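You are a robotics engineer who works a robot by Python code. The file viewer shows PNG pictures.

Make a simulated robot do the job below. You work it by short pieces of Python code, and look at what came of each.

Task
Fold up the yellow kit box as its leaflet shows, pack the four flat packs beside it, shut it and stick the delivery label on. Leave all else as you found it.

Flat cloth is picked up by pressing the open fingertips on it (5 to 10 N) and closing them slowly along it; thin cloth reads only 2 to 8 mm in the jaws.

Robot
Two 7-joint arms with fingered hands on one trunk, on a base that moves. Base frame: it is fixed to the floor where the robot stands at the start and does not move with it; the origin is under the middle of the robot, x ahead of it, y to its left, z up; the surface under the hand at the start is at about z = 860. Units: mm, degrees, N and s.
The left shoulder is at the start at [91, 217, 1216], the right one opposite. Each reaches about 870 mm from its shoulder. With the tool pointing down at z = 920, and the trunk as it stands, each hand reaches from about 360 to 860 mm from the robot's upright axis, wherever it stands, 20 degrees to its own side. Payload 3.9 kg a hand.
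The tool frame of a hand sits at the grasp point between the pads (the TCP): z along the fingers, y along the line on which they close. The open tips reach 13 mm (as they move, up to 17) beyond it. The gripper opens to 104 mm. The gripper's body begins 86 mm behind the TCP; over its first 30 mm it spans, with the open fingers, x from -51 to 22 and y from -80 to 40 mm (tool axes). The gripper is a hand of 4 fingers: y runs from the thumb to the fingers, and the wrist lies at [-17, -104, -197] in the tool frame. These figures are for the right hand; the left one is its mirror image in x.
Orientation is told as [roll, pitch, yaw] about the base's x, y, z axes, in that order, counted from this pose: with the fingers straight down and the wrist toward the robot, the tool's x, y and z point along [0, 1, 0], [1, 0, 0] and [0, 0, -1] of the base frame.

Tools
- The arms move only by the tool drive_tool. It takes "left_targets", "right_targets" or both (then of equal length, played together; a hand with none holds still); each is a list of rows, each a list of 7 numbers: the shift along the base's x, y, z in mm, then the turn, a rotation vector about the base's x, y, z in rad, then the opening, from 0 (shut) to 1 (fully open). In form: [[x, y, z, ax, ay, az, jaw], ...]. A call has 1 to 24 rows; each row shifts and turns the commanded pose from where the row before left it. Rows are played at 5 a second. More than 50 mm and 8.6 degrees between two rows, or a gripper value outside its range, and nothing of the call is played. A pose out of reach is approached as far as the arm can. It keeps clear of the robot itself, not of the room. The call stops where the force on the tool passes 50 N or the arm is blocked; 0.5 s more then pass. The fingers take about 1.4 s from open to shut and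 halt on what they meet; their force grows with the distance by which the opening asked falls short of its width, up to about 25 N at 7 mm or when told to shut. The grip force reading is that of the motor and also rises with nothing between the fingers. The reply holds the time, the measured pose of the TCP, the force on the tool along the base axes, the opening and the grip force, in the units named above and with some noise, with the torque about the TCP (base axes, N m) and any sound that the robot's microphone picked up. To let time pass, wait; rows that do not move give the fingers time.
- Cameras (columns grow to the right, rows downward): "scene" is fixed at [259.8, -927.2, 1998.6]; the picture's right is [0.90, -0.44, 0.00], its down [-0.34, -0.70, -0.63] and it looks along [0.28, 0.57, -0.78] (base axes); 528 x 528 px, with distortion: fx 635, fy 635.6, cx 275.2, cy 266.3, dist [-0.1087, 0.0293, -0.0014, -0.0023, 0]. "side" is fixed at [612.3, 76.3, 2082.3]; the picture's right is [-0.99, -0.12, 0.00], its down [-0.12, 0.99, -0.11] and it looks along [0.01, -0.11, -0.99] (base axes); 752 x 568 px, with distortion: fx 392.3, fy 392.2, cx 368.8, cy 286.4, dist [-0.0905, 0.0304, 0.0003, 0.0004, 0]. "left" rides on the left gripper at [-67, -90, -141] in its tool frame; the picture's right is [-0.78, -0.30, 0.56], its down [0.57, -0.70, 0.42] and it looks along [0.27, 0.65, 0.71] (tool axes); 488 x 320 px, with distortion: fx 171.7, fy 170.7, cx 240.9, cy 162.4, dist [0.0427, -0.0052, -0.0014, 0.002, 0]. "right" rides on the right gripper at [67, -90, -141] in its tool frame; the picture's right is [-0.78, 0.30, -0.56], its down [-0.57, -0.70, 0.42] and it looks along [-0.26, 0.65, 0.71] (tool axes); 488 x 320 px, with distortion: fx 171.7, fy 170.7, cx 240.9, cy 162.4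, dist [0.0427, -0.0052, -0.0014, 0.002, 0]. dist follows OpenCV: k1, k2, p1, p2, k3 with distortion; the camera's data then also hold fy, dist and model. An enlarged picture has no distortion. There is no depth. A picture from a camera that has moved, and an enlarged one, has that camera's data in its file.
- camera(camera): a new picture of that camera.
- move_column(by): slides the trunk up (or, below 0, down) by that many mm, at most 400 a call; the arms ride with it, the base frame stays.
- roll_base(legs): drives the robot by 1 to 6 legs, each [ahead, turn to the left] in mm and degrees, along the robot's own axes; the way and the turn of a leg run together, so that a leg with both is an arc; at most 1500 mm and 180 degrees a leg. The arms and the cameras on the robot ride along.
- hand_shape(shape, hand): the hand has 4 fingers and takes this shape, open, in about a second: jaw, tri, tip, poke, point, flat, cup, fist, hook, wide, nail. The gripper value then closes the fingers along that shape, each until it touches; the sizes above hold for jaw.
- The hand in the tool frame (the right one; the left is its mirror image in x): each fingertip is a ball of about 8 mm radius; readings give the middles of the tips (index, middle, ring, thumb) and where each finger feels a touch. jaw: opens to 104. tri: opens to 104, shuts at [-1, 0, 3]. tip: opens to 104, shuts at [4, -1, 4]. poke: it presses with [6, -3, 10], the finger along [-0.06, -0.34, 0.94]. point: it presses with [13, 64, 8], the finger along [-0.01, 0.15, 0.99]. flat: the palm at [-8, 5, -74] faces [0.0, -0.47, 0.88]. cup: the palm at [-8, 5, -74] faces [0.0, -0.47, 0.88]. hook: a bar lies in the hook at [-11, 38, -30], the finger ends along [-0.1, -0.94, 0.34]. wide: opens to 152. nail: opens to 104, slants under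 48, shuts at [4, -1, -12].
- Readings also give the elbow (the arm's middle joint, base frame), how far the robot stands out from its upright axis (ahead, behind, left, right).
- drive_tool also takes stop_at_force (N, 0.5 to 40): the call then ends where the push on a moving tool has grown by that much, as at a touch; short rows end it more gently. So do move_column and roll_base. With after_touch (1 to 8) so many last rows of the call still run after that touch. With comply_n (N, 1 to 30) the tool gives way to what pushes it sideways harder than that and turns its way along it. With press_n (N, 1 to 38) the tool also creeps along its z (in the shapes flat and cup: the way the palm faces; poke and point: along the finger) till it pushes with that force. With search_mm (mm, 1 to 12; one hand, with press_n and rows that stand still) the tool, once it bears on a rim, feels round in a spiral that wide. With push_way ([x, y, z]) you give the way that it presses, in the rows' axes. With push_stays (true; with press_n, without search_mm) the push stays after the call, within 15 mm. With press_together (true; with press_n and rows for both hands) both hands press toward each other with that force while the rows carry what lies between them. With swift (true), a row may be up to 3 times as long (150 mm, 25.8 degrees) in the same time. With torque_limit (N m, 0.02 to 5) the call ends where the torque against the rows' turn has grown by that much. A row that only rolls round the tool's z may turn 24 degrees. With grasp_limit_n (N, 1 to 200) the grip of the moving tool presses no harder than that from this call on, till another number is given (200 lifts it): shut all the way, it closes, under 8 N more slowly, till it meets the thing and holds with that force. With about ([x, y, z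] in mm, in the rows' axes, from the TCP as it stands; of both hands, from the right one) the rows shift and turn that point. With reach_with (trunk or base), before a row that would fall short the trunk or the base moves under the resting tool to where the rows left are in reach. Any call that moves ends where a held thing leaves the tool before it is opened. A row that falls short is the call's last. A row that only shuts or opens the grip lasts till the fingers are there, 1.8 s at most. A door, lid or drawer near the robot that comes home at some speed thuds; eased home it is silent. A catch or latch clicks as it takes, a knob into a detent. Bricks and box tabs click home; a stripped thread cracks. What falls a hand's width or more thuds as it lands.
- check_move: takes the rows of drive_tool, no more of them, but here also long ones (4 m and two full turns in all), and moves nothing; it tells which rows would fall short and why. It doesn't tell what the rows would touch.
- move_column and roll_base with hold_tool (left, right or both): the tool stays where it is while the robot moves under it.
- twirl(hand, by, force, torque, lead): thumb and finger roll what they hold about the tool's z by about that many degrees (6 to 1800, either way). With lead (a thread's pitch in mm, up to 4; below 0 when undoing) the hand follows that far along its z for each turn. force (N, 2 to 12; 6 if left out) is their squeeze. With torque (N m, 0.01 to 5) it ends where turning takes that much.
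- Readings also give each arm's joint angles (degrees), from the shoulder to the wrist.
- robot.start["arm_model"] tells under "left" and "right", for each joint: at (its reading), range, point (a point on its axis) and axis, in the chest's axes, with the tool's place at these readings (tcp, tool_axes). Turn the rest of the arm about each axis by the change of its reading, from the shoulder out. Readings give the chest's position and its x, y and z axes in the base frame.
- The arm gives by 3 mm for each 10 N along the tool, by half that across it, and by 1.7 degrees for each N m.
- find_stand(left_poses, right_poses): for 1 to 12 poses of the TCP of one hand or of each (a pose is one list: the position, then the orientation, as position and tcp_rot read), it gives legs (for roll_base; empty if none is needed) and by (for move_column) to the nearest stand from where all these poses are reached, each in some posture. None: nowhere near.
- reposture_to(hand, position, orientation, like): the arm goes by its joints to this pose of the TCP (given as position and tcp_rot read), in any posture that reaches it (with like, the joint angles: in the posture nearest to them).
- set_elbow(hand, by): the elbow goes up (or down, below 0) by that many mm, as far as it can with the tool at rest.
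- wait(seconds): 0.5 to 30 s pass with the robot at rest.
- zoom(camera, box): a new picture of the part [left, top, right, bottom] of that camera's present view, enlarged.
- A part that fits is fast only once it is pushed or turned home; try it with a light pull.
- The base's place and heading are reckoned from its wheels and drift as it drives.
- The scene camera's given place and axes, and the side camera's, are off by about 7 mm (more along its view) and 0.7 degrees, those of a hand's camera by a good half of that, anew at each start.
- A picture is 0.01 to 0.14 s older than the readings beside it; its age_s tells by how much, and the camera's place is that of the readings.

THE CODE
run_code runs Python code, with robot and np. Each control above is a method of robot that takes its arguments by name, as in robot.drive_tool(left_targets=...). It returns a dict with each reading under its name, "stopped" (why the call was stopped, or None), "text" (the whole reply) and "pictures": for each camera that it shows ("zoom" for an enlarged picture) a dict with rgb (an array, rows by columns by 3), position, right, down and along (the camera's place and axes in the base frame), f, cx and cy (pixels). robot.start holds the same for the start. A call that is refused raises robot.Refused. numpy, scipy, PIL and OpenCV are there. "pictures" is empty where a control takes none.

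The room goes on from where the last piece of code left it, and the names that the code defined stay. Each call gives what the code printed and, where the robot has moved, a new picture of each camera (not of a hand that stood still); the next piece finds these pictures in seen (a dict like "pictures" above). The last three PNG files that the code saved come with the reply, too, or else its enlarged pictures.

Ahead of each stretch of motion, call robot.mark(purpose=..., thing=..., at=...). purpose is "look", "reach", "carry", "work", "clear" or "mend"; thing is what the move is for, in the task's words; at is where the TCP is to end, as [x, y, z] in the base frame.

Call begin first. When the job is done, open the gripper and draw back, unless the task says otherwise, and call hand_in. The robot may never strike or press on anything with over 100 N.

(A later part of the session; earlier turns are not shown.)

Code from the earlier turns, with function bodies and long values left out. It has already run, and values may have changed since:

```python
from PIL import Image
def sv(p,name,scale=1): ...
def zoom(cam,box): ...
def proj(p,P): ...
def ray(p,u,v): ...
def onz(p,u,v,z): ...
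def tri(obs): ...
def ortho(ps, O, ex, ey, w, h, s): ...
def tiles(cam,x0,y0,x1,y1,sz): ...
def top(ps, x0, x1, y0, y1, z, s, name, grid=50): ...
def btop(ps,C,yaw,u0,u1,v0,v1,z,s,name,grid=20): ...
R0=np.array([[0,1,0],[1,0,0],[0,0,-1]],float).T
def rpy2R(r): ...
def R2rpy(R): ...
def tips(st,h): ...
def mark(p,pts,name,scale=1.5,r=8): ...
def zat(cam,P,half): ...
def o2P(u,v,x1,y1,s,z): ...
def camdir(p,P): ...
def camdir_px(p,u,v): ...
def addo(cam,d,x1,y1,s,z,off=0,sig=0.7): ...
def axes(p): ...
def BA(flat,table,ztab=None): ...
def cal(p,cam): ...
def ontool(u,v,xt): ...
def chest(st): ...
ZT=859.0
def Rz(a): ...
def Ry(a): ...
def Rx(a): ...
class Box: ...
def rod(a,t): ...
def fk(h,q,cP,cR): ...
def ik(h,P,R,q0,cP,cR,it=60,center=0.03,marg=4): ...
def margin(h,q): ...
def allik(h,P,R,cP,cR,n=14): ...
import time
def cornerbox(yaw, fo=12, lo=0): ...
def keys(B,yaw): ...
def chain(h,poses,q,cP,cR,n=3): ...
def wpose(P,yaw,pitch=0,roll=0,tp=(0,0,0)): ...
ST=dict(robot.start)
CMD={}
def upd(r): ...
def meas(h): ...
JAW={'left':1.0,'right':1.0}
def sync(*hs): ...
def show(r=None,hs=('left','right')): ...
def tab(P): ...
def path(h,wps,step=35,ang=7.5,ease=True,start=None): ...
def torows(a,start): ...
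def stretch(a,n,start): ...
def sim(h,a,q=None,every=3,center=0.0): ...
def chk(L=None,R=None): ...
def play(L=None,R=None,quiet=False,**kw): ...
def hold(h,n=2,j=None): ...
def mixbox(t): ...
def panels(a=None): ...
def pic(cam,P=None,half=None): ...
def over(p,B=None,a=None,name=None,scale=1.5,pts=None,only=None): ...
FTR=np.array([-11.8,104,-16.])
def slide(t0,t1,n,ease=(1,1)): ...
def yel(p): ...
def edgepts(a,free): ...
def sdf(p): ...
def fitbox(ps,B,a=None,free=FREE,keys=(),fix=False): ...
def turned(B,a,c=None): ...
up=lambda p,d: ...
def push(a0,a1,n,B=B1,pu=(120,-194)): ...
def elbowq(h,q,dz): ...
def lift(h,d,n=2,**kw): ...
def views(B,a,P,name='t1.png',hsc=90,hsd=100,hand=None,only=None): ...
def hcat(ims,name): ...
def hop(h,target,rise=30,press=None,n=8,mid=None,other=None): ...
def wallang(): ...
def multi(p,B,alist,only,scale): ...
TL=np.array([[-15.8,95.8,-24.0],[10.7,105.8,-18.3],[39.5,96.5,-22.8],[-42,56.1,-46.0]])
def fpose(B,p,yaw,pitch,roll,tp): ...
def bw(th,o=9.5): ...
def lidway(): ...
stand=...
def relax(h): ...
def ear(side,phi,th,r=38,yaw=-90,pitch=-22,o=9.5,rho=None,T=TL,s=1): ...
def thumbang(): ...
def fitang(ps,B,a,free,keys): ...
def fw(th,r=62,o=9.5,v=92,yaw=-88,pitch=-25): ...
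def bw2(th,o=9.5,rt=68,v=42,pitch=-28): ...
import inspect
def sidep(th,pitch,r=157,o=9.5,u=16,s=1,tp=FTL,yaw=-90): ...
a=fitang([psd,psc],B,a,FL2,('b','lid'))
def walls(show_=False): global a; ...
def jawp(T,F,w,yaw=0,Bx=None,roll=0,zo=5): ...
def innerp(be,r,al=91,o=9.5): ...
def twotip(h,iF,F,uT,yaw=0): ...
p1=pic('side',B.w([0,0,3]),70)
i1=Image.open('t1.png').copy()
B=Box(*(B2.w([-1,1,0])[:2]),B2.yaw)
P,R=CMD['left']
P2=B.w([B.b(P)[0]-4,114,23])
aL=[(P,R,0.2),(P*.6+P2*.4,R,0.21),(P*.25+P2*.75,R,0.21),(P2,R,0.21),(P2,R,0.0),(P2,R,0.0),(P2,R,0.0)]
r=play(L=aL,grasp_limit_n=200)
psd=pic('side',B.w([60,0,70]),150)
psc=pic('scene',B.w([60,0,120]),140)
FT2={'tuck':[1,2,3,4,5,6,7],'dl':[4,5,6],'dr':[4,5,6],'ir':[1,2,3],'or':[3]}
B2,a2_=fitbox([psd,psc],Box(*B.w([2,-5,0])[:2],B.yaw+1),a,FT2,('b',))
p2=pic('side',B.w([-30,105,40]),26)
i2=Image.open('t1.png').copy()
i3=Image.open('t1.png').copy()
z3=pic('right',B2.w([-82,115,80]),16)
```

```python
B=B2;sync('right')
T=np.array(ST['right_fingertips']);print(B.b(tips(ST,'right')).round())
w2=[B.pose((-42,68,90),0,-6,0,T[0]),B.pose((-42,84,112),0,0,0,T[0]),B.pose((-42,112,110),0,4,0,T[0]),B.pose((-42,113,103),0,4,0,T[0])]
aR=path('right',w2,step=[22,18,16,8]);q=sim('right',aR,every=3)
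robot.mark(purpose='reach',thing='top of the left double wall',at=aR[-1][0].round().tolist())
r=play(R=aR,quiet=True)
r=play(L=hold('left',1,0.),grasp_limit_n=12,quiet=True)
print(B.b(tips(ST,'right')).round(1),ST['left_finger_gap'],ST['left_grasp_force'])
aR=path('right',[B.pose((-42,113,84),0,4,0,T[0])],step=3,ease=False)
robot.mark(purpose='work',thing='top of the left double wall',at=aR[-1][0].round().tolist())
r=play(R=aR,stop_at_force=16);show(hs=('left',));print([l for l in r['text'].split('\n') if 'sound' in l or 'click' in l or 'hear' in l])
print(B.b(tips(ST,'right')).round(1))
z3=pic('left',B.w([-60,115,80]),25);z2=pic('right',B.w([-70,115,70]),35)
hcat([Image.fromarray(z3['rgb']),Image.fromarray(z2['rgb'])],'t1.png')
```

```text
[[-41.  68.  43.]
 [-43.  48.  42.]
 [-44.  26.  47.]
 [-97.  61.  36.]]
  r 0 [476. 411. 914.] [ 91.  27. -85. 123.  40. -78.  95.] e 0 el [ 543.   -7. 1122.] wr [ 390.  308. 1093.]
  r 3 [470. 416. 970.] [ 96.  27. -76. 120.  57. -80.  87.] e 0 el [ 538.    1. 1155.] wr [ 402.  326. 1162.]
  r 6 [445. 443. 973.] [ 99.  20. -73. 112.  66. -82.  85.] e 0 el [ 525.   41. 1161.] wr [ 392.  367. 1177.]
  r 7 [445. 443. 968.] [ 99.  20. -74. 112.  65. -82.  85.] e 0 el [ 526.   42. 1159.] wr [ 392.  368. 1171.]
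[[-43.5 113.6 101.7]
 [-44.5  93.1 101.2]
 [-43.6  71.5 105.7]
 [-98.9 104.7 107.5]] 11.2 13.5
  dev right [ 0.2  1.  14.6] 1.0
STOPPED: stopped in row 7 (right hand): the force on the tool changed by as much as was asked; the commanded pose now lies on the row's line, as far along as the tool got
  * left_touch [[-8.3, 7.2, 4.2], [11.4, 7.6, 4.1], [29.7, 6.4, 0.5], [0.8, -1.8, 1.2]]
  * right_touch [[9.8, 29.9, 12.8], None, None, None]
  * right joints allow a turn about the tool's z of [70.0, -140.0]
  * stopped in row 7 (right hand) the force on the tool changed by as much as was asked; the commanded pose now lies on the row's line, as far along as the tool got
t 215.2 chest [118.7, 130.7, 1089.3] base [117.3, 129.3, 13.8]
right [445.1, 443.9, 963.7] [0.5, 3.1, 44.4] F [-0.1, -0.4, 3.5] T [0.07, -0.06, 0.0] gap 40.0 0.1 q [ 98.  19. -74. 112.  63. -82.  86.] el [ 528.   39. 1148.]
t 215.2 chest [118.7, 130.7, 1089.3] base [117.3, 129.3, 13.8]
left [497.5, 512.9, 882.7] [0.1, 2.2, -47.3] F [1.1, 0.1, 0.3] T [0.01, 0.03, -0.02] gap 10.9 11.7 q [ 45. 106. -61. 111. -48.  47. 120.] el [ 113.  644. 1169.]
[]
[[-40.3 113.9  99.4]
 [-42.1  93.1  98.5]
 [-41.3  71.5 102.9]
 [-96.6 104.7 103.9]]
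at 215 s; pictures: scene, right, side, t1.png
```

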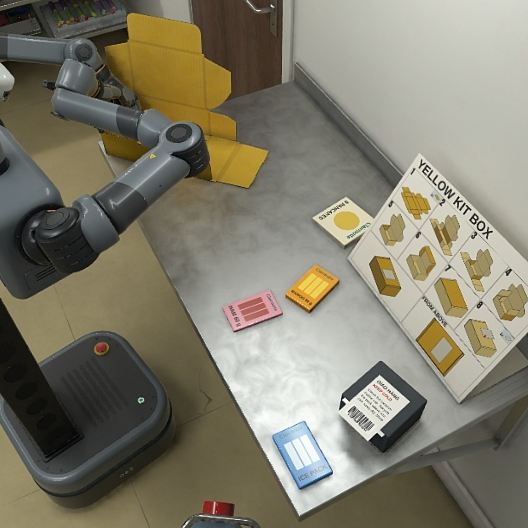

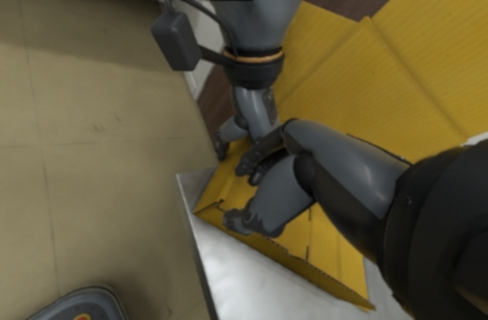

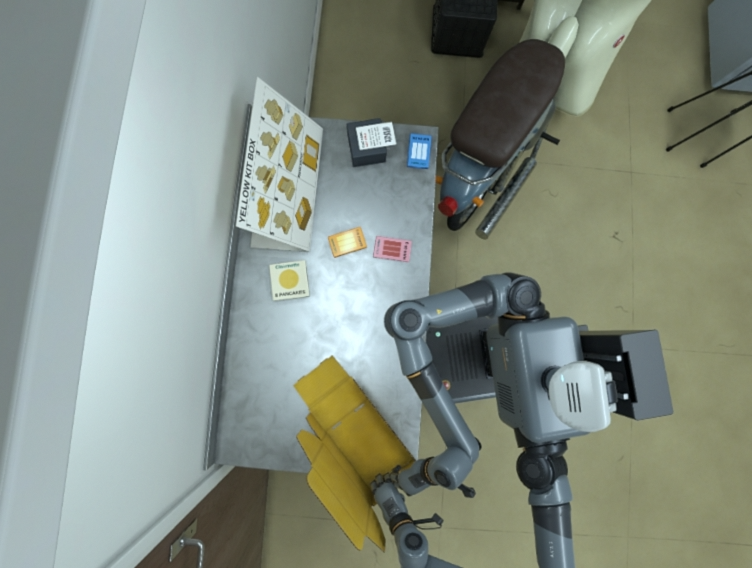

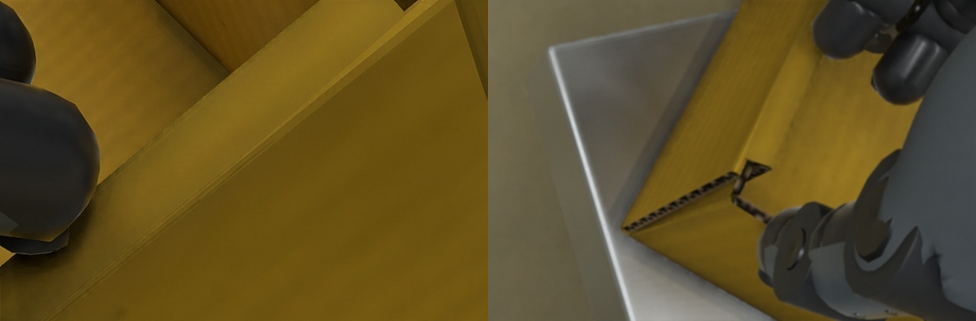

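```python
r=play(L=hold('left',1,0.),grasp_limit_n=6,quiet=True)
print(ST['left_finger_gap'],ST['left_grasp_force'])
r=play(R=hold('right',8),press_n=28,push_way=[0,0,-1]);show(hs=('left',));print(r['text'][-250:])
print(B.b(tips(ST,'right')).round(1))
z3=pic('left',B.w([-60,115,80]),30);z2=pic('right',B.w([-70,115,70]),30)
hcat([Image.fromarray(z3['rgb']),Image.fromarray(z2['rgb'])],'t1.png')
```

```text
dev left [ 2.3 -1.8  0.7] 0.0
10.7 6.5
  dev right [-0.8  1.2 -3.4] 1.4
  * left_mean force [1.06, 0.66, 0.07]
  * left_touch [[-8.3, 6.0, 4.7], [10.2, 6.0, 4.1], None, [0.8, -3.5, 1.5]]
  * right_mean force [2.53, 0.18, 22.52]
  * right_touch [[10.6, 26.0, 12.7], None, None, None]
  * right joints allow a turn about the tool's z of [70.0, -140.0]
  * heard click, click
t 218.1 chest [115.4, 128.7, 1088.7] base [117.3, 129.3, 13.8]
right [444.3, 445.1, 959.3] [1.0, 1.8, 44.1] F [1.7, -1.3, 29.8] T [0.67, -0.37, -0.08] gap 38.6 0.1 q [ 97.  19. -75. 113.  61. -81.  87.] el [ 530.   38. 1148.]
t 218.1 chest [115.4, 128.7, 1088.7] base [117.3, 129.3, 13.8]
left [494.8, 512.3, 883.3] [0.3, 2.2, -47.2] F [0.9, 0.3, 0.3] T [0.03, -0.01, 0.01] gap 11.1 5.9 q [ 45. 106. -61. 111. -48.  47. 120.] el [ 113.  646. 1168.]
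: [-543.0, 397.0]
robot x, y, heading: [117.3, 129.3, 13.8]
stands out: [520.0, 235.0, 569.0, 286.0]
chest position: [115.4, 128.7, 1088.7]
chest axes: [[0.9712, 0.2384, 0.0019], [-0.2384, 0.9712, 0.0015], [-0.0014, -0.0019, 1.0]]
heard: click, click
[[-42.9 114.6  95.9]
 [-41.8  94.5  94.6]
 [-41.2  72.8  98.8]
 [-96.3 106.3  98.9]]
at 218 s; pictures: scene, right, side, t1.png
```

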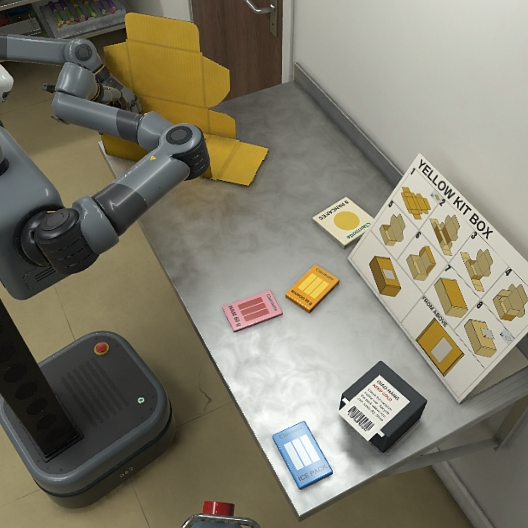

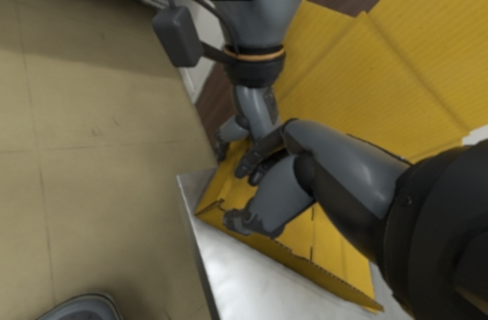

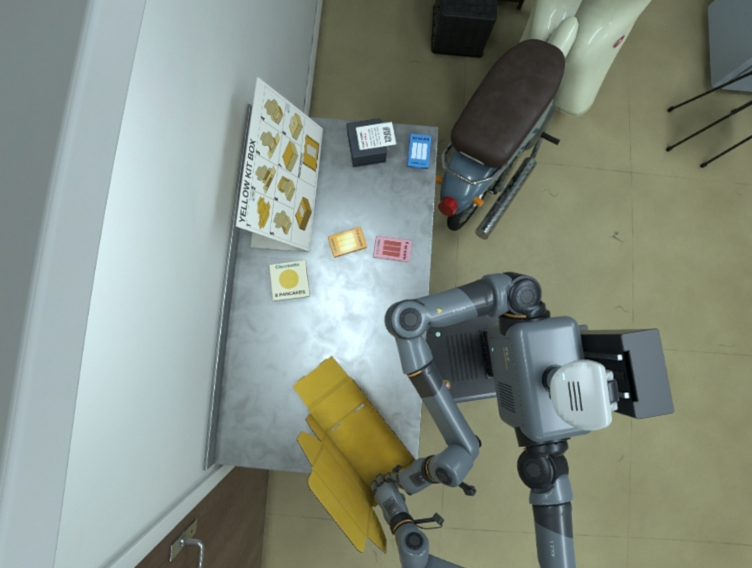

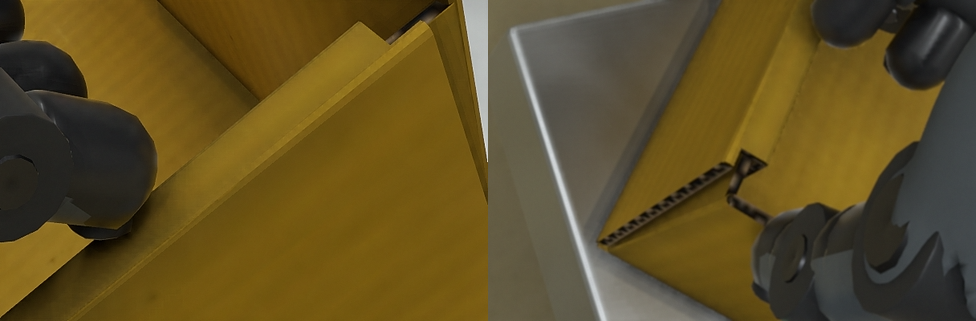

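```python
a.update(ol=90,il=180,efl=90,ebl=90,f=85,b=86)
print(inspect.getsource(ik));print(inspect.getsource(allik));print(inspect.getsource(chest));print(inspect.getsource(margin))
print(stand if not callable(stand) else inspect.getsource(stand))
print(robot.start['arm_model']['right']['at'],robot.start['arm_model']['right']['range'])
```

```text
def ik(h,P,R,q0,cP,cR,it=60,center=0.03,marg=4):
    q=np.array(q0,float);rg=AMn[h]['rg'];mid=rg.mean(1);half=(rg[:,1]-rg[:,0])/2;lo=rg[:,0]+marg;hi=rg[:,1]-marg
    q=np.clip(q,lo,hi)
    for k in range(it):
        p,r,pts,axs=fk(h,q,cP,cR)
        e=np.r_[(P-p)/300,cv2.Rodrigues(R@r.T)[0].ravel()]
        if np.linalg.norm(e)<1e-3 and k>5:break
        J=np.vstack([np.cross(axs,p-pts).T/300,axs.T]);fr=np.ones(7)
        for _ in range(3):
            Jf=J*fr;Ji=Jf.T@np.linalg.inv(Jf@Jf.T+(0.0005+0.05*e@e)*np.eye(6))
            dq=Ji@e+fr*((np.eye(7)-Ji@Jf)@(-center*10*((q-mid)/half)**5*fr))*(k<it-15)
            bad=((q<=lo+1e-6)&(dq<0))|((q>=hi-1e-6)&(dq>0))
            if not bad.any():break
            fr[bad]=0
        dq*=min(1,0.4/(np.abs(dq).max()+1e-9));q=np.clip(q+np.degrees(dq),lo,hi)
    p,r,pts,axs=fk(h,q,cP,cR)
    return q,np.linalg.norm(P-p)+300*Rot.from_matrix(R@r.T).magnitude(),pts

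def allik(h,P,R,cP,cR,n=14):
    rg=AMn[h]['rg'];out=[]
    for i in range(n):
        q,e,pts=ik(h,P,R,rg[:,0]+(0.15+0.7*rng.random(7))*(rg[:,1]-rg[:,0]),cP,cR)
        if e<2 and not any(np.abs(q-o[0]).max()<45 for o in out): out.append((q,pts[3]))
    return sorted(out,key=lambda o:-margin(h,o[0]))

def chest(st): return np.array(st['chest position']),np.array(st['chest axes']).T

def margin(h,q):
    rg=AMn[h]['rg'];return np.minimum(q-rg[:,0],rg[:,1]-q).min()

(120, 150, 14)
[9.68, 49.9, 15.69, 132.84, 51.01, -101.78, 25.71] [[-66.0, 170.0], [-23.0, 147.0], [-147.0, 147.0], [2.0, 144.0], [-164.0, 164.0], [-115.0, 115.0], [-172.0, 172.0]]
at 218 s; pictures: none, as the robot has not moved
```

```python
TR=TL*[-1,1,1]
def rseq(Bx,hy=90):
    global B
    Bo=B;B=Bx;o=[]
    for phi in(0,45,90,120):o.append(ear('b',phi,86,yaw=-hy,T=TR,s=-1))
    for phi in(0,45,90,120):o.append(ear('f',phi,85,yaw=-hy,T=TR,s=-1))
    for th,p,u in((-6,-38,-50),(30,-37,-25),(60,-32,0),(100,-16,0)):o.append(sidep(th,p,u=u,s=-1,tp=FTR,yaw=-hy))
    for v,z,p in((56,168,-23),(26,120,-14),(21,90,-6),(25,59,8),(35,38,20)):o.append(B.pose((0,-v,z),hy,p,0,FTR))
    for p,z in((-45,90),(-12,55),(0,22)):o.append(B.pose((0,-110,z),hy,p,0))
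    B=Bo;return o
def stand_(d,dz,dh=0):
    cP,cR=chest(ST);return cP-cR[:,0]*d+[0,0,dz],Rz(dh)@cR
def tryseq(h,seq,cP,cR,q,v=False):
    worst=0;m=99;out=[]
    for P,R in [s_[:2] for s_ in seq]:
        q,e,pts=ik(h,P,R,q,cP,cR,center=0.02);worst=max(worst,e);m=min(m,margin(h,q));out.append(round(e))
        if v:print('  ',P.round(),q.round(),round(e),'el',pts[3].round(),'wr',pts[5].round())
    return round(worst),round(m),out
qr=np.array(ST['right_joint angles'])
for (d,dz,dh) in((0,100,0),(80,50,0),(120,0,0),(120,80,0),(120,80,12)):
  for bx in((490,250,-8),(500,290,-15)):
    cP,cR=stand_(d,dz,dh);sq=rseq(Box(*bx))
    print(d,dz,dh,bx,'cur',tryseq('right',sq,cP,cR,qr)[:3])
    S_=allik('right',*sq[0],cP,cR,n=8)
    for q_,el_ in S_[:2]: print('      ',q_.round(),tryseq('right',sq,cP,cR,q_)[:2])
```

```text
0 100 0 (490, 250, -8) cur (27, 4, [0, 0, 0, 0, 27, 0, 0, 0, 0, 0, 0, 0, 0, 0, 0, 0, 0, 0, 0, 0])
       [-19.  52.  -1. 102. -70.  62.  94.] (0, 4)
       [ -8.  89. -37. 111. -18.  35.  62.] (27, 4)
0 100 0 (500, 290, -15) cur (42, 4, [0, 0, 0, 0, 4, 0, 0, 0, 0, 0, 0, 42, 16, 0, 0, 0, 9, 0, 0, 0])
       [-24.  68. -13. 114. -56.  36.  92.] (42, 4)
       [ 11. 100. -65. 129.  24.  17.  27.] (42, 4)
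80 50 0 (490, 250, -8) cur (67, 4, [0, 0, 0, 0, 67, 29, 0, 0, 0, 0, 0, 0, 0, 0, 0, 0, 27, 0, 0, 9])
       [  2.  72. -23.  97. -47.  51.  92.] (27, 4)
       [ -3.  65.  -4. 115. 112. -56. -59.] (118, 4)
80 50 0 (500, 290, -15) cur (17, 4, [0, 0, 0, 0, 17, 0, 0, 0, 0, 0, 0, 0, 0, 0, 0, 0, 10, 0, 0, 0])
       [ -7.  43.   2. 104. -85.  63. 114.] (17, 4)
       [ 14.  91. -51. 114. -17.  25.  75.] (17, 4)
120 0 0 (490, 250, -8) cur (49, 4, [0, 0, 0, 0, 49, 5, 0, 0, 0, 0, 0, 0, 0, 0, 0, 0, 0, 0, 0, 0])
       [ 44.  92. -73. 100. -12.  42.  76.] (33, 4)
       [  6.  53.   3. 111. 101. -70. -50.] (58, 4)
120 0 0 (500, 290, -15) cur (31, 4, [0, 0, 0, 0, 31, 0, 0, 0, 0, 0, 0, 0, 0, 0, 0, 0, 0, 0, 0, 0])
       [  84.   96. -120.  117.   14.   24.   57.] (31, 4)
       [  5.  77. -13. 122. 111. -40. -42.] (140, 4)
120 80 0 (490, 250, -8) cur (68, 4, [0, 0, 0, 0, 0, 0, 0, 0, 0, 0, 0, 0, 0, 0, 8, 38, 68, 23, 19, 55])
       [ 49.  85. -89.  95.  -0.  38.  60.] (68, 4)
       [  5.  32.   7. 105.  85. -81. -59.] (46, 4)
120 80 0 (500, 290, -15) cur (50, 4, [0, 0, 0, 0, 0, 0, 0, 0, 0, 0, 0, 0, 0, 0, 0, 0, 0, 50, 0, 0])
       [  0.  36.   2.  93. -90.  67. 110.] (0, 4)
       [ 14.  76. -43.  99. -37.  33.  89.] (50, 4)
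120 80 12 (490, 250, -8) cur (105, 4, [0, 0, 0, 0, 51, 15, 0, 1, 0, 0, 0, 0, 0, 0, 0, 0, 0, 105, 0, 0])
       [-13.  49.  10.  89. -71.  68.  97.] (0, 4)
       [ -4.  95. -40. 100.  -1.  39.  58.] (0, 4)
120 80 12 (500, 290, -15) cur (77, 4, [0, 0, 0, 0, 77, 43, 14, 8, 0, 0, 20, 55, 39, 14, 0, 0, 15, 65, 41, 2])
       [ -5. 101. -43. 116.  21.  24.  42.] (47, 4)
       [  50.  105. -101.  120.   36.   25.   27.] (77, 4)
at 218 s; pictures: none, as the robot has not moved
```

```python
for (d,dz,dh,bx) in((0,100,0,(490,250,-8)),(80,50,0,(500,290,-15))):
    cP,cR=stand_(d,dz,dh);sq=rseq(Box(*bx));print(d,dz,dh,bx,'shoulder',(cP+cR@[90,-217,19]).round())
    tryseq('right',sq,cP,cR,qr,True)
    print(' other');tryseq('right',sq,cP,cR,np.array([30,80,-70,100,-20,50,70.]),True)
```

```text
1. -354. 1169.] wr [ 364. -156.  986.]
   [420.  42. 847.] [-43.  78. -14. 131. -47.  25.  76.] 0 el [ 212. -360. 1146.] wr [ 413. -129.  990.]
   [437.  74. 848.] [-27.  81. -26. 130. -50.  20.  83.] 0 el [ 256. -356. 1133.] wr [430. -97. 991.]
   [381. -83. 758.] [-50.  57. -11. 100. -33.  63.  40.] 0 el [ 123. -324. 1087.] wr [ 369. -287.  849.]
   [407. -74. 855.] [-60.  60.   6. 115. -34.  61.  53.] 0 el [ 110. -334. 1133.] wr [ 396. -276.  950.]
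   [439. -30. 923.] [-58.  60.  16. 127. -44.  55.  76.] 0 el [ 118. -336. 1129.] wr [ 429. -223. 1034.]
   [451.  58. 973.] [-43.  82.  19. 140. -64.  39. 121.] 0 el [ 233. -363. 1172.] wr [ 446.  -97. 1133.]
   [458. 108. 972.] [-25.  86.  -3. 139. -59.  26. 118.] 0 el [ 280. -358. 1168.] wr [ 451.  -66. 1112.]
   [461. 130. 938.] [ 17.  92. -41. 138. -79.  24. 146.] 0 el [ 359. -336. 1192.] wr [ 457.  -20. 1104.]
   [461. 130. 922.] [ 28.  86. -46. 136. -93.  36. 163.] 0 el [ 385. -323. 1174.] wr [ 461.    5. 1107.]
   [460. 123. 917.] [  14.   55.  -23.  134. -112.   80.  166.] 0 el [ 376. -271. 1028.] wr [ 466.   45. 1126.]
   [459. 115. 918.] [  19.   43.  -24.  131. -121.  101.  168.] 0 el [ 394. -219.  991.] wr [ 471.   82. 1138.]
   [475. 141. 949.] [-26.  33.  -6. 126. -75.  53. 100.] 0 el [ 168. -239.  960.] wr [ 462.  -72. 1014.]
   [475. 141. 914.] [  -4.   54.  -14.  132. -104.   59.  147.] 0 el [ 301. -291. 1009.] wr [ 471.   -3. 1085.]
   [475. 141. 881.] [   5.   50.  -21.  129. -116.   70.  156.] 0 el [ 335. -266.  997.] wr [ 477.   35. 1077.]
 other
   [563. -17. 839.] [  8.  97. -58. 115.  -2.  33.  49.] 0 el [ 335. -345. 1199.] wr [ 556. -188.  982.]
   [516.  -4. 843.] [ -2. 101. -53. 125.   7.  27.  38.] 0 el [ 320. -348. 1222.] wr [ 509. -175.  986.]
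   [478.  34. 846.] [ -8. 100. -49. 135.  10.  18.  32.] 0 el [ 313. -350. 1216.] wr [ 471. -137.  989.]
   [469.  68. 847.] [ -3.  95. -53. 136.   1.  11.  40.] 0 el [ 317. -350. 1187.] wr [ 462. -103.  990.]
   [322.  17. 838.] [-62.  85. -19. 140. -18.  16.  31.] 27 el [ 195. -362. 1200.] wr [ 328. -143.  968.]
   [371.  15. 843.] [-62.  73.  -4. 134. -47.  29.  65.] 0 el [ 151. -354. 1169.] wr [ 364. -156.  986.]
   [420.  42. 847.] [-43.  78. -14. 131. -47.  25.  76.] 0 el [ 212. -360. 1146.] wr [ 413. -129.  990.]
   [437.  74. 848.] [-27.  81. -26. 130. -50.  20.  83.] 0 el [ 256. -356. 1133.] wr [430. -97. 991.]
   [381. -83. 758.] [-50.  57. -11. 100. -33.  63.  40.] 0 el [ 123. -324. 1087.] wr [ 369. -287.  849.]
   [407. -74. 855.] [-60.  60.   6. 115. -34.  61.  53.] 0 el [ 110. -334. 1133.] wr [ 396. -276.  950.]
   [439. -30. 923.] [-58.  60.  16. 127. -44.  55.  76.] 0 el [ 118. -336. 1129.] wr [ 429. -223. 1034.]
   [451.  58. 973.] [-43.  82.  19. 140. -64.  39. 121.] 0 el [ 233. -363. 1172.] wr [ 446.  -97. 1133.]
   [458. 108. 972.] [-25.  86.  -3. 139. -59.  26. 118.] 0 el [ 280. -358. 1168.] wr [ 451.  -66. 1112.]
   [461. 130. 938.] [ 17.  92. -41. 138. -79.  24. 146.] 0 el [ 359. -336. 1192.] wr [ 457.  -20. 1104.]
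   [461. 130. 922.] [ 28.  86. -46. 136. -93.  36. 163.] 0 el [ 385. -323. 1174.] wr [ 461.    5. 1107.]
   [460. 123. 917.] [  14.   55.  -23.  134. -112.   80.  166.] 0 el [ 376. -271. 1028.] wr [ 466.   45. 1126.]
   [459. 115. 918.] [  19.   43.  -24.  131. -121.  101.  168.] 0 el [ 394. -219.  991.] wr [ 471.   82. 1138.]
   [475. 141. 949.] [-26.  33.  -6. 126. -75.  53. 100.] 0 el [ 168. -239.  960.] wr [ 462.  -72. 1014.]
   [475. 141. 914.] [  -4.   54.  -14.  132. -104.   59.  147.] 0 el [ 301. -291. 1009.] wr [ 471.   -3. 1085.]
   [475. 141. 881.] [   5.   50.  -21.  129. -116.   70.  156.] 0 el [ 335. -266.  997.] wr [ 477.   35. 1077.]
80 50 0 (500, 290, -15) shoulder [ 177.  -80. 1157.]
   [540.  16. 839.] [  57.   98. -100.  121.   17.   21.   46.] 0 el [ 301. -342. 1186.] wr [ 512. -153.  982.]
   [495.  35. 843.] [ 47. 101. -91. 132.  23.  14.  37.] 0 el [ 282. -350. 1189.] wr [ 467. -134.  986.]
   [462.  77. 846.] [ 24.  97. -66. 140.  27.   2.  31.] 0 el [ 277. -356. 1157.] wr [434. -92. 989.]
   [457. 112. 847.] [ 25.  89. -66. 140.  23.  -6.  35.] 0 el [ 293. -349. 1125.] wr [429. -57. 990.]
   [305.  79. 838.] [-48.  46.  -5. 140. -95.  42. 112.] 17 el [  24. -313.  999.] wr [285. -94. 971.]
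   [353.  71. 843.] [-39.  49.  -2. 137. -94.  45. 120.] 0 el [  68. -323.  984.] wr [325. -97. 986.]
   [405.  92. 847.] [-23.  50.  -6. 130. -95.  46. 129.] 0 el [ 137. -318.  958.] wr [377. -77. 990.]
   [426. 122. 848.] [ -13.   48.  -12.  127. -101.   47.  136.] 0 el [ 177. -303.  941.] wr [399. -47. 991.]
   [351. -27. 758.] [-48.  36.   0. 112. -58.  59.  66.] 0 el [   1. -281.  977.] wr [ 315. -228.  849.]
   [378. -21. 855.] [-49.  42.  10. 125. -58.  57.  83.] 0 el [  13. -305.  996.] wr [ 343. -220.  950.]
   [415.  18. 923.] [-39.  54.  13. 132. -64.  49. 107.] 0 el [  85. -342. 1007.] wr [ 381. -172. 1034.]
   [438. 104. 973.] [  9.  95. -16. 135. -69.  32. 151.] 0 el [ 269. -359. 1159.] wr [ 414.  -50. 1133.]
   [451. 153. 972.] [ 29.  87. -37. 132. -78.  25. 158.] 0 el [ 309. -341. 1133.] wr [ 423.  -19. 1112.]
   [457. 174. 938.] [  18.   48.  -17.  126. -109.   66.  166.] 0 el [ 315. -261.  960.] wr [ 435.   26. 1104.]
   [457. 174. 922.] [  20.   39.  -17.  124. -117.   79.  167.] 0 el [ 323. -223.  936.] wr [ 441.   50. 1107.]
   [455. 167. 917.] [  27.   30.  -18.  119. -125.   99.  168.] 0 el [ 347. -170.  927.] wr [ 452.   89. 1126.]
   [453. 160. 918.] [  33.   26.  -20.  114. -129.  111.  168.] 10 el [ 366. -141.  935.] wr [ 464.  122. 1134.]
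   [472. 184. 949.] [ -8.  19.  -5. 123. -98.  56. 123.] 0 el [ 168. -181.  863.] wr [ 433.  -26. 1014.]
   [472. 184. 914.] [  13.   30.  -12.  122. -121.   79.  157.] 0 el [ 287. -195.  898.] wr [ 451.   41. 1085.]
   [472. 184. 881.] [  19.   29.  -17.  117. -127.   87.  161.] 0 el [ 313. -180.  906.] wr [ 461.   79. 1078.]
 other
   [540.  16. 839.] [ 21.  93. -59. 115.  -9.  23.  69.] 0 el [ 280. -355. 1142.] wr [ 512. -153.  982.]
   [495.  35. 843.] [ 12.  96. -53. 126.  -6.  16.  65.] 0 el [ 264. -361. 1151.] wr [ 467. -134.  986.]
   [462.  77. 846.] [ 15.  93. -57. 132. -13.   8.  70.] 0 el [ 271. -359. 1138.] wr [434. -92. 989.]
   [457. 112. 847.] [ 30.  89. -71. 132. -20.   2.  79.] 0 el [ 300. -346. 1128.] wr [429. -57. 990.]
   [305.  79. 838.] [-48.  46.  -5. 140. -95.  42. 112.] 17 el [  24. -313.  999.] wr [285. -94. 971.]
   [353.  71. 843.] [-39.  49.  -2. 137. -94.  45. 120.] 0 el [  68. -323.  984.] wr [325. -97. 986.]
   [405.  92. 847.] [-23.  50.  -6. 130. -95.  46. 129.] 0 el [ 137. -318.  958.] wr [377. -77. 990.]
   [426. 122. 848.] [ -13.   48.  -12.  127. -101.   47.  136.] 0 el [ 177. -303.  941.] wr [399. -47. 991.]
   [351. -27. 758.] [-48.  36.   0. 112. -58.  59.  66.] 0 el [   1. -281.  977.] wr [ 315. -228.  849.]
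   [378. -21. 855.] [-49.  42.  10. 125. -58.  57.  83.] 0 el [  13. -305.  996.] wr [ 343. -220.  950.]
   [415.  18. 923.] [-39.  54.  13. 132. -64.  49. 107.] 0 el [  85. -342. 1007.] wr [ 381. -172. 1034.]
   [438. 104. 973.] [  9.  95. -16. 135. -69.  32. 151.] 0 el [ 269. -359. 1159.] wr [ 414.  -50. 1133.]
   [451. 153. 972.] [ 29.  87. -37. 132. -78.  25. 158.] 0 el [ 309. -341. 1133.] wr [ 423.  -19. 1112.]
   [457. 174. 938.] [  18.   48.  -17.  126. -109.   66.  166.] 0 el [ 315. -261.  960.] wr [ 435.   26. 1104.]
   [457. 174. 922.] [  20.   39.  -17.  124. -117.   79.  167.] 0 el [ 323. -223.  936.] wr [ 441.   50. 1107.]
   [455. 167. 917.] [  27.   30.  -18.  119. -125.   99.  168.] 0 el [ 347. -170.  927.] wr [ 452.   89. 1126.]
   [453. 160. 918.] [  33.   26.  -20.  114. -129.  111.  168.] 10 el [ 366. -141.  935.] wr [ 464.  122. 1134.]
   [472. 184. 949.] [ -8.  19.  -5. 123. -98.  56. 123.] 0 el [ 168. -181.  863.] wr [ 433.  -26. 1014.]
   [472. 184. 914.] [  13.   30.  -12.  122. -121.   79.  157.] 0 el [ 287. -195.  898.] wr [ 451.   41. 1085.]
   [472. 184. 881.] [  19.   29.  -17.  117. -127.   87.  161.] 0 el [ 313. -180.  906.] wr [ 461.   79. 1078.]
at 218 s; pictures: none, as the robot has not moved
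```

```python
def arcstand(d,dh,dz):
    x,y,hd=ST['robot x, y, heading'];ch=d*(1 if abs(dh)<1e-3 else np.sin(np.radians(dh/2))/np.radians(dh/2));m=np.radians(hd+dh/2)
    return np.array([x+ch*np.cos(m),y+ch*np.sin(m),ST['chest position'][2]+dz]),Rz(hd+dh)
def rpose(Bx,p,pitch,hy,tp):
    R=Bx.R@Rx(-(pitch+28))@Rz(hy)@Ry(-28)@R0
    return Bx.w(p)-R@np.array(tp,float),R
def rseq2(Bx,hy):
    o=[]
    for u,v,z,p in((110,-165,42,-20),(60,-170,42,-20),(30,-100,42,-20),(0,-220,60,-20),(-110,-165,42,-20),(-30,-100,42,-20),(-50,-300,40,-30),(-50,-275,-20,-38),(-30,-258,72,-37),(-5,-205,133,-32),(0,-100,158,-16),(0,-56,168,-23),(0,-26,120,-14),(0,-22,88,-6),(0,-27,58,6)):
        o.append(rpose(Bx,(u,v,z),p,hy,FTR))
    for v,z,p in((-160,120,-30),(-110,90,-40),(-110,55,-12),(-114,22,0)):o.append(Bx.pose((0,v,z),90,p,0))
    return o
def follow(h,seq,cP,cR,q,start=None,v=False,st=70):
    rows=path(h,seq,step=49,ang=8.4,ease=False,start=start)[::2] if start is not None else seq
    Q=[];E=[];EL=[]
    for P,R in [s_[:2] for s_ in rows]:
        q,e,pts=ik(h,P,R,q,cP,cR,center=0.01,it=30);Q.append(q);E.append(e);EL.append(pts[3])
        if v:print('  ',P.round(),q.round(),round(e),'el',pts[3].round(),'wr',pts[5].round())
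    Q=np.array(Q);return dict(e=round(max(E)),m=round(min(margin(h,q) for q in Q)),q4=round(Q[:,3].max()),q6=(round(Q[:,5].min()),round(Q[:,5].max())),q7=(round(Q[:,6].min()),round(Q[:,6].max())),elz=round(np.min(EL,0)[2]))
t0=time.time()
for d,dh,dz in((-200,0,60),(-280,0,60),(-240,15,60),(-300,20,60)):
  cP,cR=arcstand(d,dh,dz)
  for bx in((495,230,-10),):
    for hy in(70,):
      sq=rseq2(Box(*bx),hy);print(d,dh,dz,bx,hy,'sh',Box(*bx).b(cP+cR@[90,-217,19]).round())
      for q0_ in([5,60,-10,110,110,-50,-50],[40,95,-80,105,0,40,60]):
        q_,e,_=ik('right',*sq[0],np.array(q0_,float),cP,cR)
        print('     ',q_.round(),round(e),follow('right',sq[1:],cP,cR,q_,start=(*sq[0],1)))
print(time.time()-t0)
```

```text
-200 0 60 (495, 230, -10) 70 sh [-368. -408.  309.]
      [  5.  68. -18. 117.  83. -33. -25.] 0 {'e': 88, 'm': 4, 'q4': 140, 'q6': (-31, 36), 'q7': (-22, 168), 'elz': 1013}
      [ 40.  90. -75. 109.   6.  11.  64.] 0 {'e': 88, 'm': 4, 'q4': 140, 'q6': (-12, 36), 'q7': (22, 168), 'elz': 1013}
-280 0 60 (495, 230, -10) 70 sh [-441. -440.  309.]
      [ 21.  59. -24. 100.  86. -40. -31.] 0 {'e': 0, 'm': 4, 'q4': 140, 'q6': (-44, 29), 'q7': (-63, 53), 'elz': 1006}
      [ 54.  78. -84.  89.  -3.  18.  78.] 0 {'e': 0, 'm': 6, 'q4': 135, 'q6': (-13, 33), 'q7': (40, 105), 'elz': 1051}
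-240 15 60 (495, 230, -10) 70 sh [-353. -402.  309.]
      [-20.  78.   0. 119.  86. -22. -20.] 0 {'e': 21, 'm': 4, 'q4': 140, 'q6': (-25, 43), 'q7': (-18, 168), 'elz': 981}
      [ 19. 106. -55. 122.  79.   7.   2.] 0 {'e': 121, 'm': 4, 'q4': 140, 'q6': (-42, 18), 'q7': (-98, -6), 'elz': 1130}
-300 20 60 (495, 230, -10) 70 sh [-387. -425.  309.]
      [-15.  78.  -2. 112.  88. -23. -21.] 0 {'e': 29, 'm': 4, 'q4': 140, 'q6': (-24, 39), 'q7': (-10, 168), 'elz': 1001}
      [ 18. 103. -56. 113.  64.   8.  18.] 0 {'e': 121, 'm': 4, 'q4': 140, 'q6': (-21, 21), 'q7': (-95, -23), 'elz': 1175}
3.2655069828033447
at 218 s; pictures: none, as the robot has not moved
```

```python
def rseq3(Bx,hy):
    o=[]
    for u,v,z,p in((110,-165,42,-20),(60,-170,42,-20),(30,-100,42,-20),(0,-220,60,-20),(-110,-165,42,-20),(-30,-100,42,-20),(0,-305,40,-20),(10,-275,13,-21),(10,-258,72,-26),(10,-205,133,-26),(10,-100,158,-16),(10,-56,168,-23),(10,-26,120,-14),(10,-22,88,-6),(10,-27,58,6)):
        o.append(rpose(Bx,(u,v,z),p,hy,FTR))
    for v,z,p in((-160,120,-30),(-110,90,-40),(-110,55,-12),(-114,22,0)):o.append(Bx.pose((20,v,z),90,p,0))
    return o
cP,cR=chest(ST)
for dz in(0,60):
  for bx in((600,340,18),(590,370,28),(580,380,36)):
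    for hy in(70,85):
      sq=rseq3(Box(*bx),hy);print(dz,bx,hy,'sh',Box(*bx).b(cP+cR@[90,-217,19+dz]).round())
      for q0_ in([5,60,-10,110,110,-50,-50],[40,95,-80,105,0,40,60]):
        q_,e,_=ik('right',*sq[0],np.array(q0_,float),cP+[0,0,dz],cR)
        print('     ',q_.round(),round(e),follow('right',sq[1:],cP+[0,0,dz],cR,q_,start=(*sq[0],1)))
```

```text
0 (600, 340, 18) 70 sh [-452. -274.  249.]
      [ 34.  52. -24.  96. 102. -63. -50.] 0 {'e': 0, 'm': 4, 'q4': 140, 'q6': (-74, -39), 'q7': (-66, -5), 'elz': 953}
      [ 63.  70. -83.  82. -21.  43.  86.] 0 {'e': 0, 'm': 12, 'q4': 132, 'q6': (24, 60), 'q7': (65, 147), 'elz': 1051}
0 (600, 340, 18) 85 sh [-452. -274.  249.]
      [ 47.  44. -26.  73. 109. -81. -67.] 0 {'e': 0, 'm': 17, 'q4': 127, 'q6': (-89, -66), 'q7': (-74, -26), 'elz': 951}
      [ 67.  57. -83.  58. -22.  67.  79.] 0 {'e': 0, 'm': 28, 'q4': 116, 'q6': (45, 74), 'q7': (70, 123), 'elz': 1059}
0 (590, 370, 28) 70 sh [-498. -223.  249.]
      [ 48.  41. -29.  78. 104. -71. -61.] 0 {'e': 0, 'm': 16, 'q4': 128, 'q6': (-82, -59), 'q7': (-70, -17), 'elz': 947}
      [ 69.  54. -84.  62. -21.  56.  83.] 0 {'e': 0, 'm': 28, 'q4': 116, 'q6': (36, 71), 'q7': (74, 133), 'elz': 1057}
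0 (590, 370, 28) 85 sh [-498. -223.  249.]
      [ 66.  29. -31.  42. 108. -90. -82.] 0 {'e': 0, 'm': 17, 'q4': 113, 'q6': (-98, -75), 'q7': (-83, -37), 'elz': 954}
      [ 74.  31. -90.  20. -17.  87.  71.] 0 {'e': 0, 'm': 26, 'q4': 100, 'q6': (57, 89), 'q7': (67, 112), 'elz': 1048}
0 (580, 380, 36) 70 sh [-522. -165.  249.]
      [ 58.  32. -31.  59. 105. -78. -71.] 0 {'e': 0, 'm': 25, 'q4': 117, 'q6': (-90, -67), 'q7': (-78, -30), 'elz': 946}
      [ 73.  40. -87.  42. -20.  68.  78.] 0 {'e': 0, 'm': 34, 'q4': 104, 'q6': (45, 81), 'q7': (70, 119), 'elz': 1041}
0 (580, 380, 36) 85 sh [-522. -165.  249.]
      [ 71.  19. -18.  31.  92. -99. -88.] 37 {'e': 141, 'm': 4, 'q4': 102, 'q6': (-111, -87), 'q7': (-109, -64), 'elz': 940}
      [  88.   26. -143.   29.   32.   88.   59.] 43 {'e': 95, 'm': 4, 'q4': 84, 'q6': (73, 110), 'q7': (56, 111), 'elz': 994}
60 (600, 340, 18) 70 sh [-452. -274.  309.]
      [ 31.  48. -26.  92. 100. -60. -57.] 0 {'e': 0, 'm': 8, 'q4': 136, 'q6': (-72, -44), 'q7': (-71, -9), 'elz': 988}
      [ 58.  65. -83.  78. -19.  41.  79.] 0 {'e': 0, 'm': 18, 'q4': 126, 'q6': (21, 58), 'q7': (59, 145), 'elz': 1085}
60 (600, 340, 18) 85 sh [-452. -274.  309.]
      [ 45.  41. -27.  68. 107. -79. -74.] 0 {'e': 0, 'm': 21, 'q4': 123, 'q6': (-87, -64), 'q7': (-80, -29), 'elz': 987}
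      [ 63.  52. -84.  52. -20.  67.  73.] 0 {'e': 0, 'm': 33, 'q4': 111, 'q6': (43, 73), 'q7': (65, 120), 'elz': 1088}
60 (590, 370, 28) 70 sh [-499. -223.  309.]
      [ 45.  37. -31.  72. 103. -69. -67.] 0 {'e': 0, 'm': 20, 'q4': 124, 'q6': (-81, -57), 'q7': (-76, -20), 'elz': 982}
      [ 65.  49. -86.  57. -19.  55.  76.] 0 {'e': 0, 'm': 32, 'q4': 112, 'q6': (33, 70), 'q7': (68, 131), 'elz': 1088}
60 (590, 370, 28) 85 sh [-499. -223.  309.]
      [ 69.  19. -19.  21.  92. -92. -95.] 1 {'e': 0, 'm': 18, 'q4': 109, 'q6': (-97, -74), 'q7': (-90, -40), 'elz': 973}
      [  79.   26. -143.   23.   35.   84.   58.] 6 {'e': 0, 'm': 19, 'q4': 98, 'q6': (50, 86), 'q7': (56, 105), 'elz': 1098}
60 (580, 380, 36) 70 sh [-522. -165.  309.]
      [ 57.  28. -32.  51. 104. -77. -79.] 0 {'e': 0, 'm': 27, 'q4': 113, 'q6': (-88, -66), 'q7': (-86, -33), 'elz': 983}
      [ 69.  33. -89.  33. -16.  69.  71.] 0 {'e': 0, 'm': 36, 'q4': 100, 'q6': (40, 79), 'q7': (64, 117), 'elz': 1069}
60 (580, 380, 36) 85 sh [-522. -165.  309.]
      [ 67.  17. -21.  29.  91. -95. -93.] 49 {'e': 26, 'm': 6, 'q4': 98, 'q6': (-109, -83), 'q7': (-104, -48), 'elz': 977}
      [  84.   25. -143.   29.   33.   84.   55.] 54 {'e': 96, 'm': 4, 'q4': 86, 'q6': (59, 109), 'q7': (43, 108), 'elz': 1034}
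at 218 s; pictures: none, as the robot has not moved
```

```python
psd=pic('side',B.w([60,0,70]),150);psc=pic('scene',B.w([60,0,120]),140)
B2,a2_=fitbox([psd,psc],B,a,FT2,('b',))
B=B2
Bn=Box(600,345,19)
relax('right');print(B.b(CMD['right'][0]).round(1),B.b(meas('right')[0]).round(1))
sync('left')
def carry(h,B0_,B1_,dz=0,tilt=0):
    P,R=CMD[h];p=B0_.b(P);Rr=B0_.R.T@R;Tl=Rx(-tilt);c=np.array([0,119.,0])
    return B1_.w(c+Tl@(p-c))+[0,0,dz],B1_.R@Tl@Rr
def mixb(B0_,B1_,t): return Box(*(B0_.c[:2]*(1-t)+B1_.c[:2]*t),B0_.yaw*(1-t)+B1_.yaw*t)
wl=[(*carry('left',B,mixb(B,Bn,.03),4,1),0.),(*carry('left',B,mixb(B,Bn,.5),6,1),0.),(*carry('left',B,mixb(B,Bn,.97),4,1),0.),(*carry('left',B,Bn,0,0),0.)]
aL=path('left',wl,step=[4,14,14,4],ang=3.5);print(len(aL));sim('left',aL,every=4)
P,R=CMD['right']
wr=[(P+[0,0,35],R,.5),(*B.pose((-70,30,150),5,0,0),.8),(*Bn.pose((-10,-190,140),55,-12,0),1),(*Bn.pose((30,-300,110),80,-20,0),1)]
aR=path('right',wr,step=[15,35,45,40]);print(len(aR));q=sim('right',aR,every=2)
Bo=B;B=Bn
we=[rpose(Bn,(150,-200,50),-22,85,FTR)]+[ear('b',phi,86,yaw=-85,T=TR,s=-1) for phi in(0,45,90,125)]
q=sim('right',path('right',we,start=aR[-1]),q,every=2);B=Bo
```

```text
fit [564.64, 420.25, 45.3, 85.61] inliers 0.35
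[-67.2 103.4  91.4] [-67.  103.  100.3]
11
  l 0 [495. 512. 886.] [ 45. 106. -61. 111. -47.  47. 119.] e 0 el [ 110.  643. 1168.] wr [ 440.  595. 1085.]
  l 4 [531. 491. 889.] [ 50.  94. -60. 102. -51.  57. 115.] e 0 el [ 158.  652. 1132.] wr [ 492.  585. 1088.]
  l 8 [575. 461. 887.] [ 57.  79. -61.  90. -55.  67. 109.] e 0 el [ 226.  643. 1098.] wr [ 559.  561. 1086.]
  l 10 [578. 458. 883.] [ 58.  77. -62.  89. -57.  68. 108.] e 0 el [ 234.  641. 1096.] wr [ 566.  556. 1084.]
16
  r 0 [444. 445. 959.] [ 97.  19. -74. 112.  62. -81.  86.] e 0 el [ 525.   41. 1147.] wr [ 390.  366. 1161.]
  r 2 [444. 445. 986.] [ 99.  19. -71. 111.  66. -83.  84.] e 0 el [ 523.   41. 1159.] wr [ 390.  366. 1188.]
  r 4 [ 488.  399. 1008.] [ 95.  32. -68. 119.  66. -80.  74.] e 0 el [ 539.  -24. 1159.] wr [ 434.  309. 1206.]
  r 6 [ 535.  336. 1008.] [ 86.  48. -65. 128.  66. -71.  61.] e 0 el [ 539. -113. 1140.] wr [ 487.  230. 1199.]
  r 8 [ 585.  261. 1005.] [ 76.  66. -59. 132.  73. -58.  40.] e 0 el [ 505. -207. 1129.] wr [ 546.  139. 1188.]
  r 10 [ 634.  188. 1001.] [ 68.  80. -52. 130.  92. -48.  12.] e 0 el [ 459. -267. 1134.] wr [ 605.   51. 1175.]
  r 12 [677. 131. 993.] [ 61.  83. -46. 117. 119. -49. -25.] e 0 el [ 441. -284. 1127.] wr [ 673.  -21. 1157.]
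  r 14 [716.  83. 975.] [ 56.  77. -41.  97. 134. -66. -54.] e 0 el [ 457. -271. 1099.] wr [ 748.  -77. 1127.]
  r 15 [726.  71. 969.] [ 56.  74. -40.  91. 136. -71. -61.] e 0 el [ 464. -263. 1091.] wr [ 768.  -90. 1118.]
  r 0 [754.  74. 950.] [ 58.  68. -42.  82. 133. -74. -64.] e 0 el [ 483. -241. 1078.] wr [ 798.  -87. 1098.]
  r 2 [809.  91. 892.] [ 64.  51. -45.  56. 128. -82. -76.] e 0 el [ 521. -167. 1055.] wr [ 859.  -70. 1037.]
  r 4 [817. 116. 853.] [ 66.  42. -45.  42. 126. -84. -84.] e 0 el [ 533. -120. 1045.] wr [874. -46. 997.]
  r 6 [756. 134. 841.] [ 56.  53. -47.  72. 129. -71. -74.] e 0 el [ 505. -190. 1026.] wr [814. -27. 984.]
  r 8 [688. 141. 845.] [ 49.  64. -47.  94. 130. -61. -68.] e 0 el [ 475. -240. 1032.] wr [746. -21. 988.]
  r 10 [653. 179. 847.] [ 49.  64. -49. 103. 126. -54. -61.] e 0 el [ 475. -240. 1033.] wr [711.  18. 990.]
at 218 s; pictures: 579_zoom.png, 581_zoom.png
```

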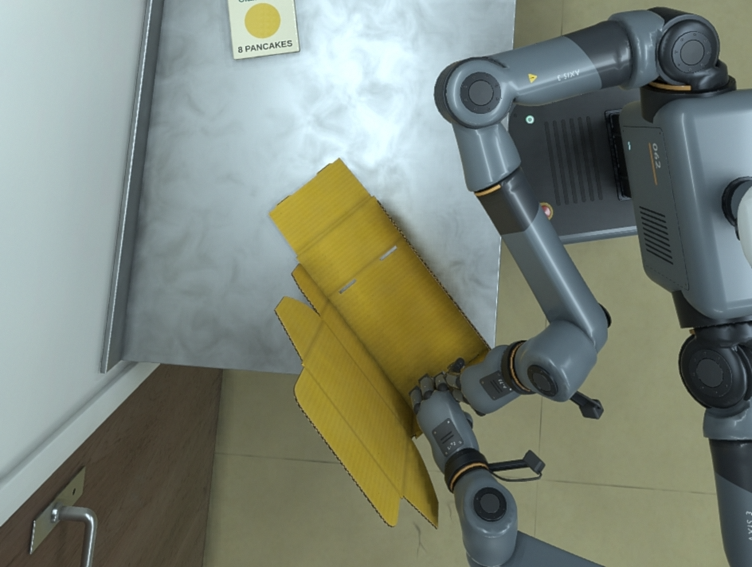

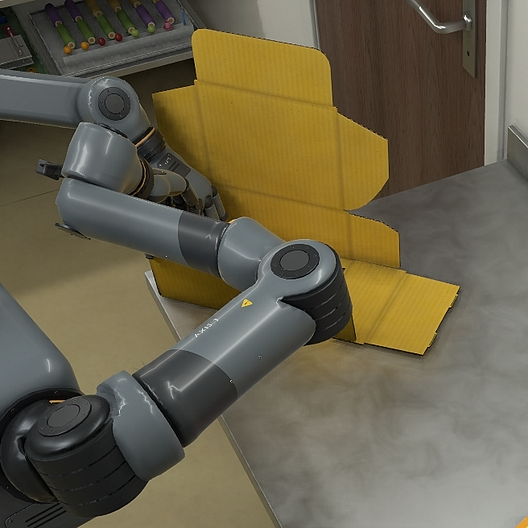

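```python
Bn=Box(590,355,19)
wl=[(*carry('left',B,mixb(B,Bn,.03),4,1),0.),(*carry('left',B,mixb(B,Bn,.5),6,1),0.),(*carry('left',B,mixb(B,Bn,.97),4,1),0.),(*carry('left',B,Bn,0,0),0.)]
aL=hold('left',4,0.)+path('left',wl,step=[4,14,14,4],ang=3.2)
wr=[(P+[0,0,35],R,.5),(*B.pose((-70,30,150),5,0,0),.8),(*Bn.pose((-10,-190,140),55,-12,0),1),(*Bn.pose((45,-320,95),78,-20,0),1)]
aR=path('right',wr,step=[15,35,45,40]);print(len(aL),len(aR))
robot.mark(purpose='carry',thing='kit box',at=aL[-1][0].round().tolist())
r=play(L=aL,R=aR,grasp_limit_n=200)
sync('right')
r=upd(robot.hand_shape(shape='flat',hand='right'));JAW['right']=1
psd=pic('side',Bn.w([60,-40,70]),150);psc=pic('scene',Bn.w([60,-40,120]),150)
B,a2_=fitbox([psd,psc],Bn,a,FT2,('b',))
print(B.b(tips(ST,'left')).round(),B.b(tips(ST,'right')).round())
hcat([over(psd,B,a,scale=1.1),over(psc,B,a,scale=1.2)],'t1.png')
```

```text
16 16
  dev left [2.  2.3 2.6] 0.1
  dev right [-0.7 -2.4 -4.6] 1.3
  * left_touch [[-8.7, 6.4, 2.5], [11.2, 4.7, 2.6], [29.7, 3.9, -1.3], [0.8, -3.3, 1.2]]
  * left joints allow a turn about the tool's z of [300.0, -50.0]
  * right joints allow a turn about the tool's z of [210.0, -130.0]
t 222.2 chest [117.2, 130.1, 1090.4] base [117.3, 129.3, 13.8]
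left [570.2, 470.8, 885.9] [0.3, 2.1, -73.6] F [-0.2, 1.0, 7.0] T [-0.04, -0.05, 0.1] gap 7.9 25.0 q [ 57.  79. -61.  90. -55.  68. 107.] el [ 227.  648. 1101.]
right [736.0, 64.7, 949.4] [-0.8, -19.0, 97.2] F [-0.4, 0.2, 0.6] T [-0.02, 0.02, 0.01] gap 94.2 0.0 q [ 53.  73. -40.  91. 133. -69. -61.] el [ 465. -263. 1082.]
fit [601.37, 358.52, 21.09, 85.5] inliers 0.39
[[  2. 104.  23.]
 [ 21. 104.  24.]
 [ 40. 104.  29.]
 [ 13. 125.  25.]] [[  23. -241.  137.]
 [  53. -238.  137.]
 [  75. -252.  140.]
 [ -19. -278.  149.]]
at 223 s; pictures: scene, right, left, side, t1.png
```

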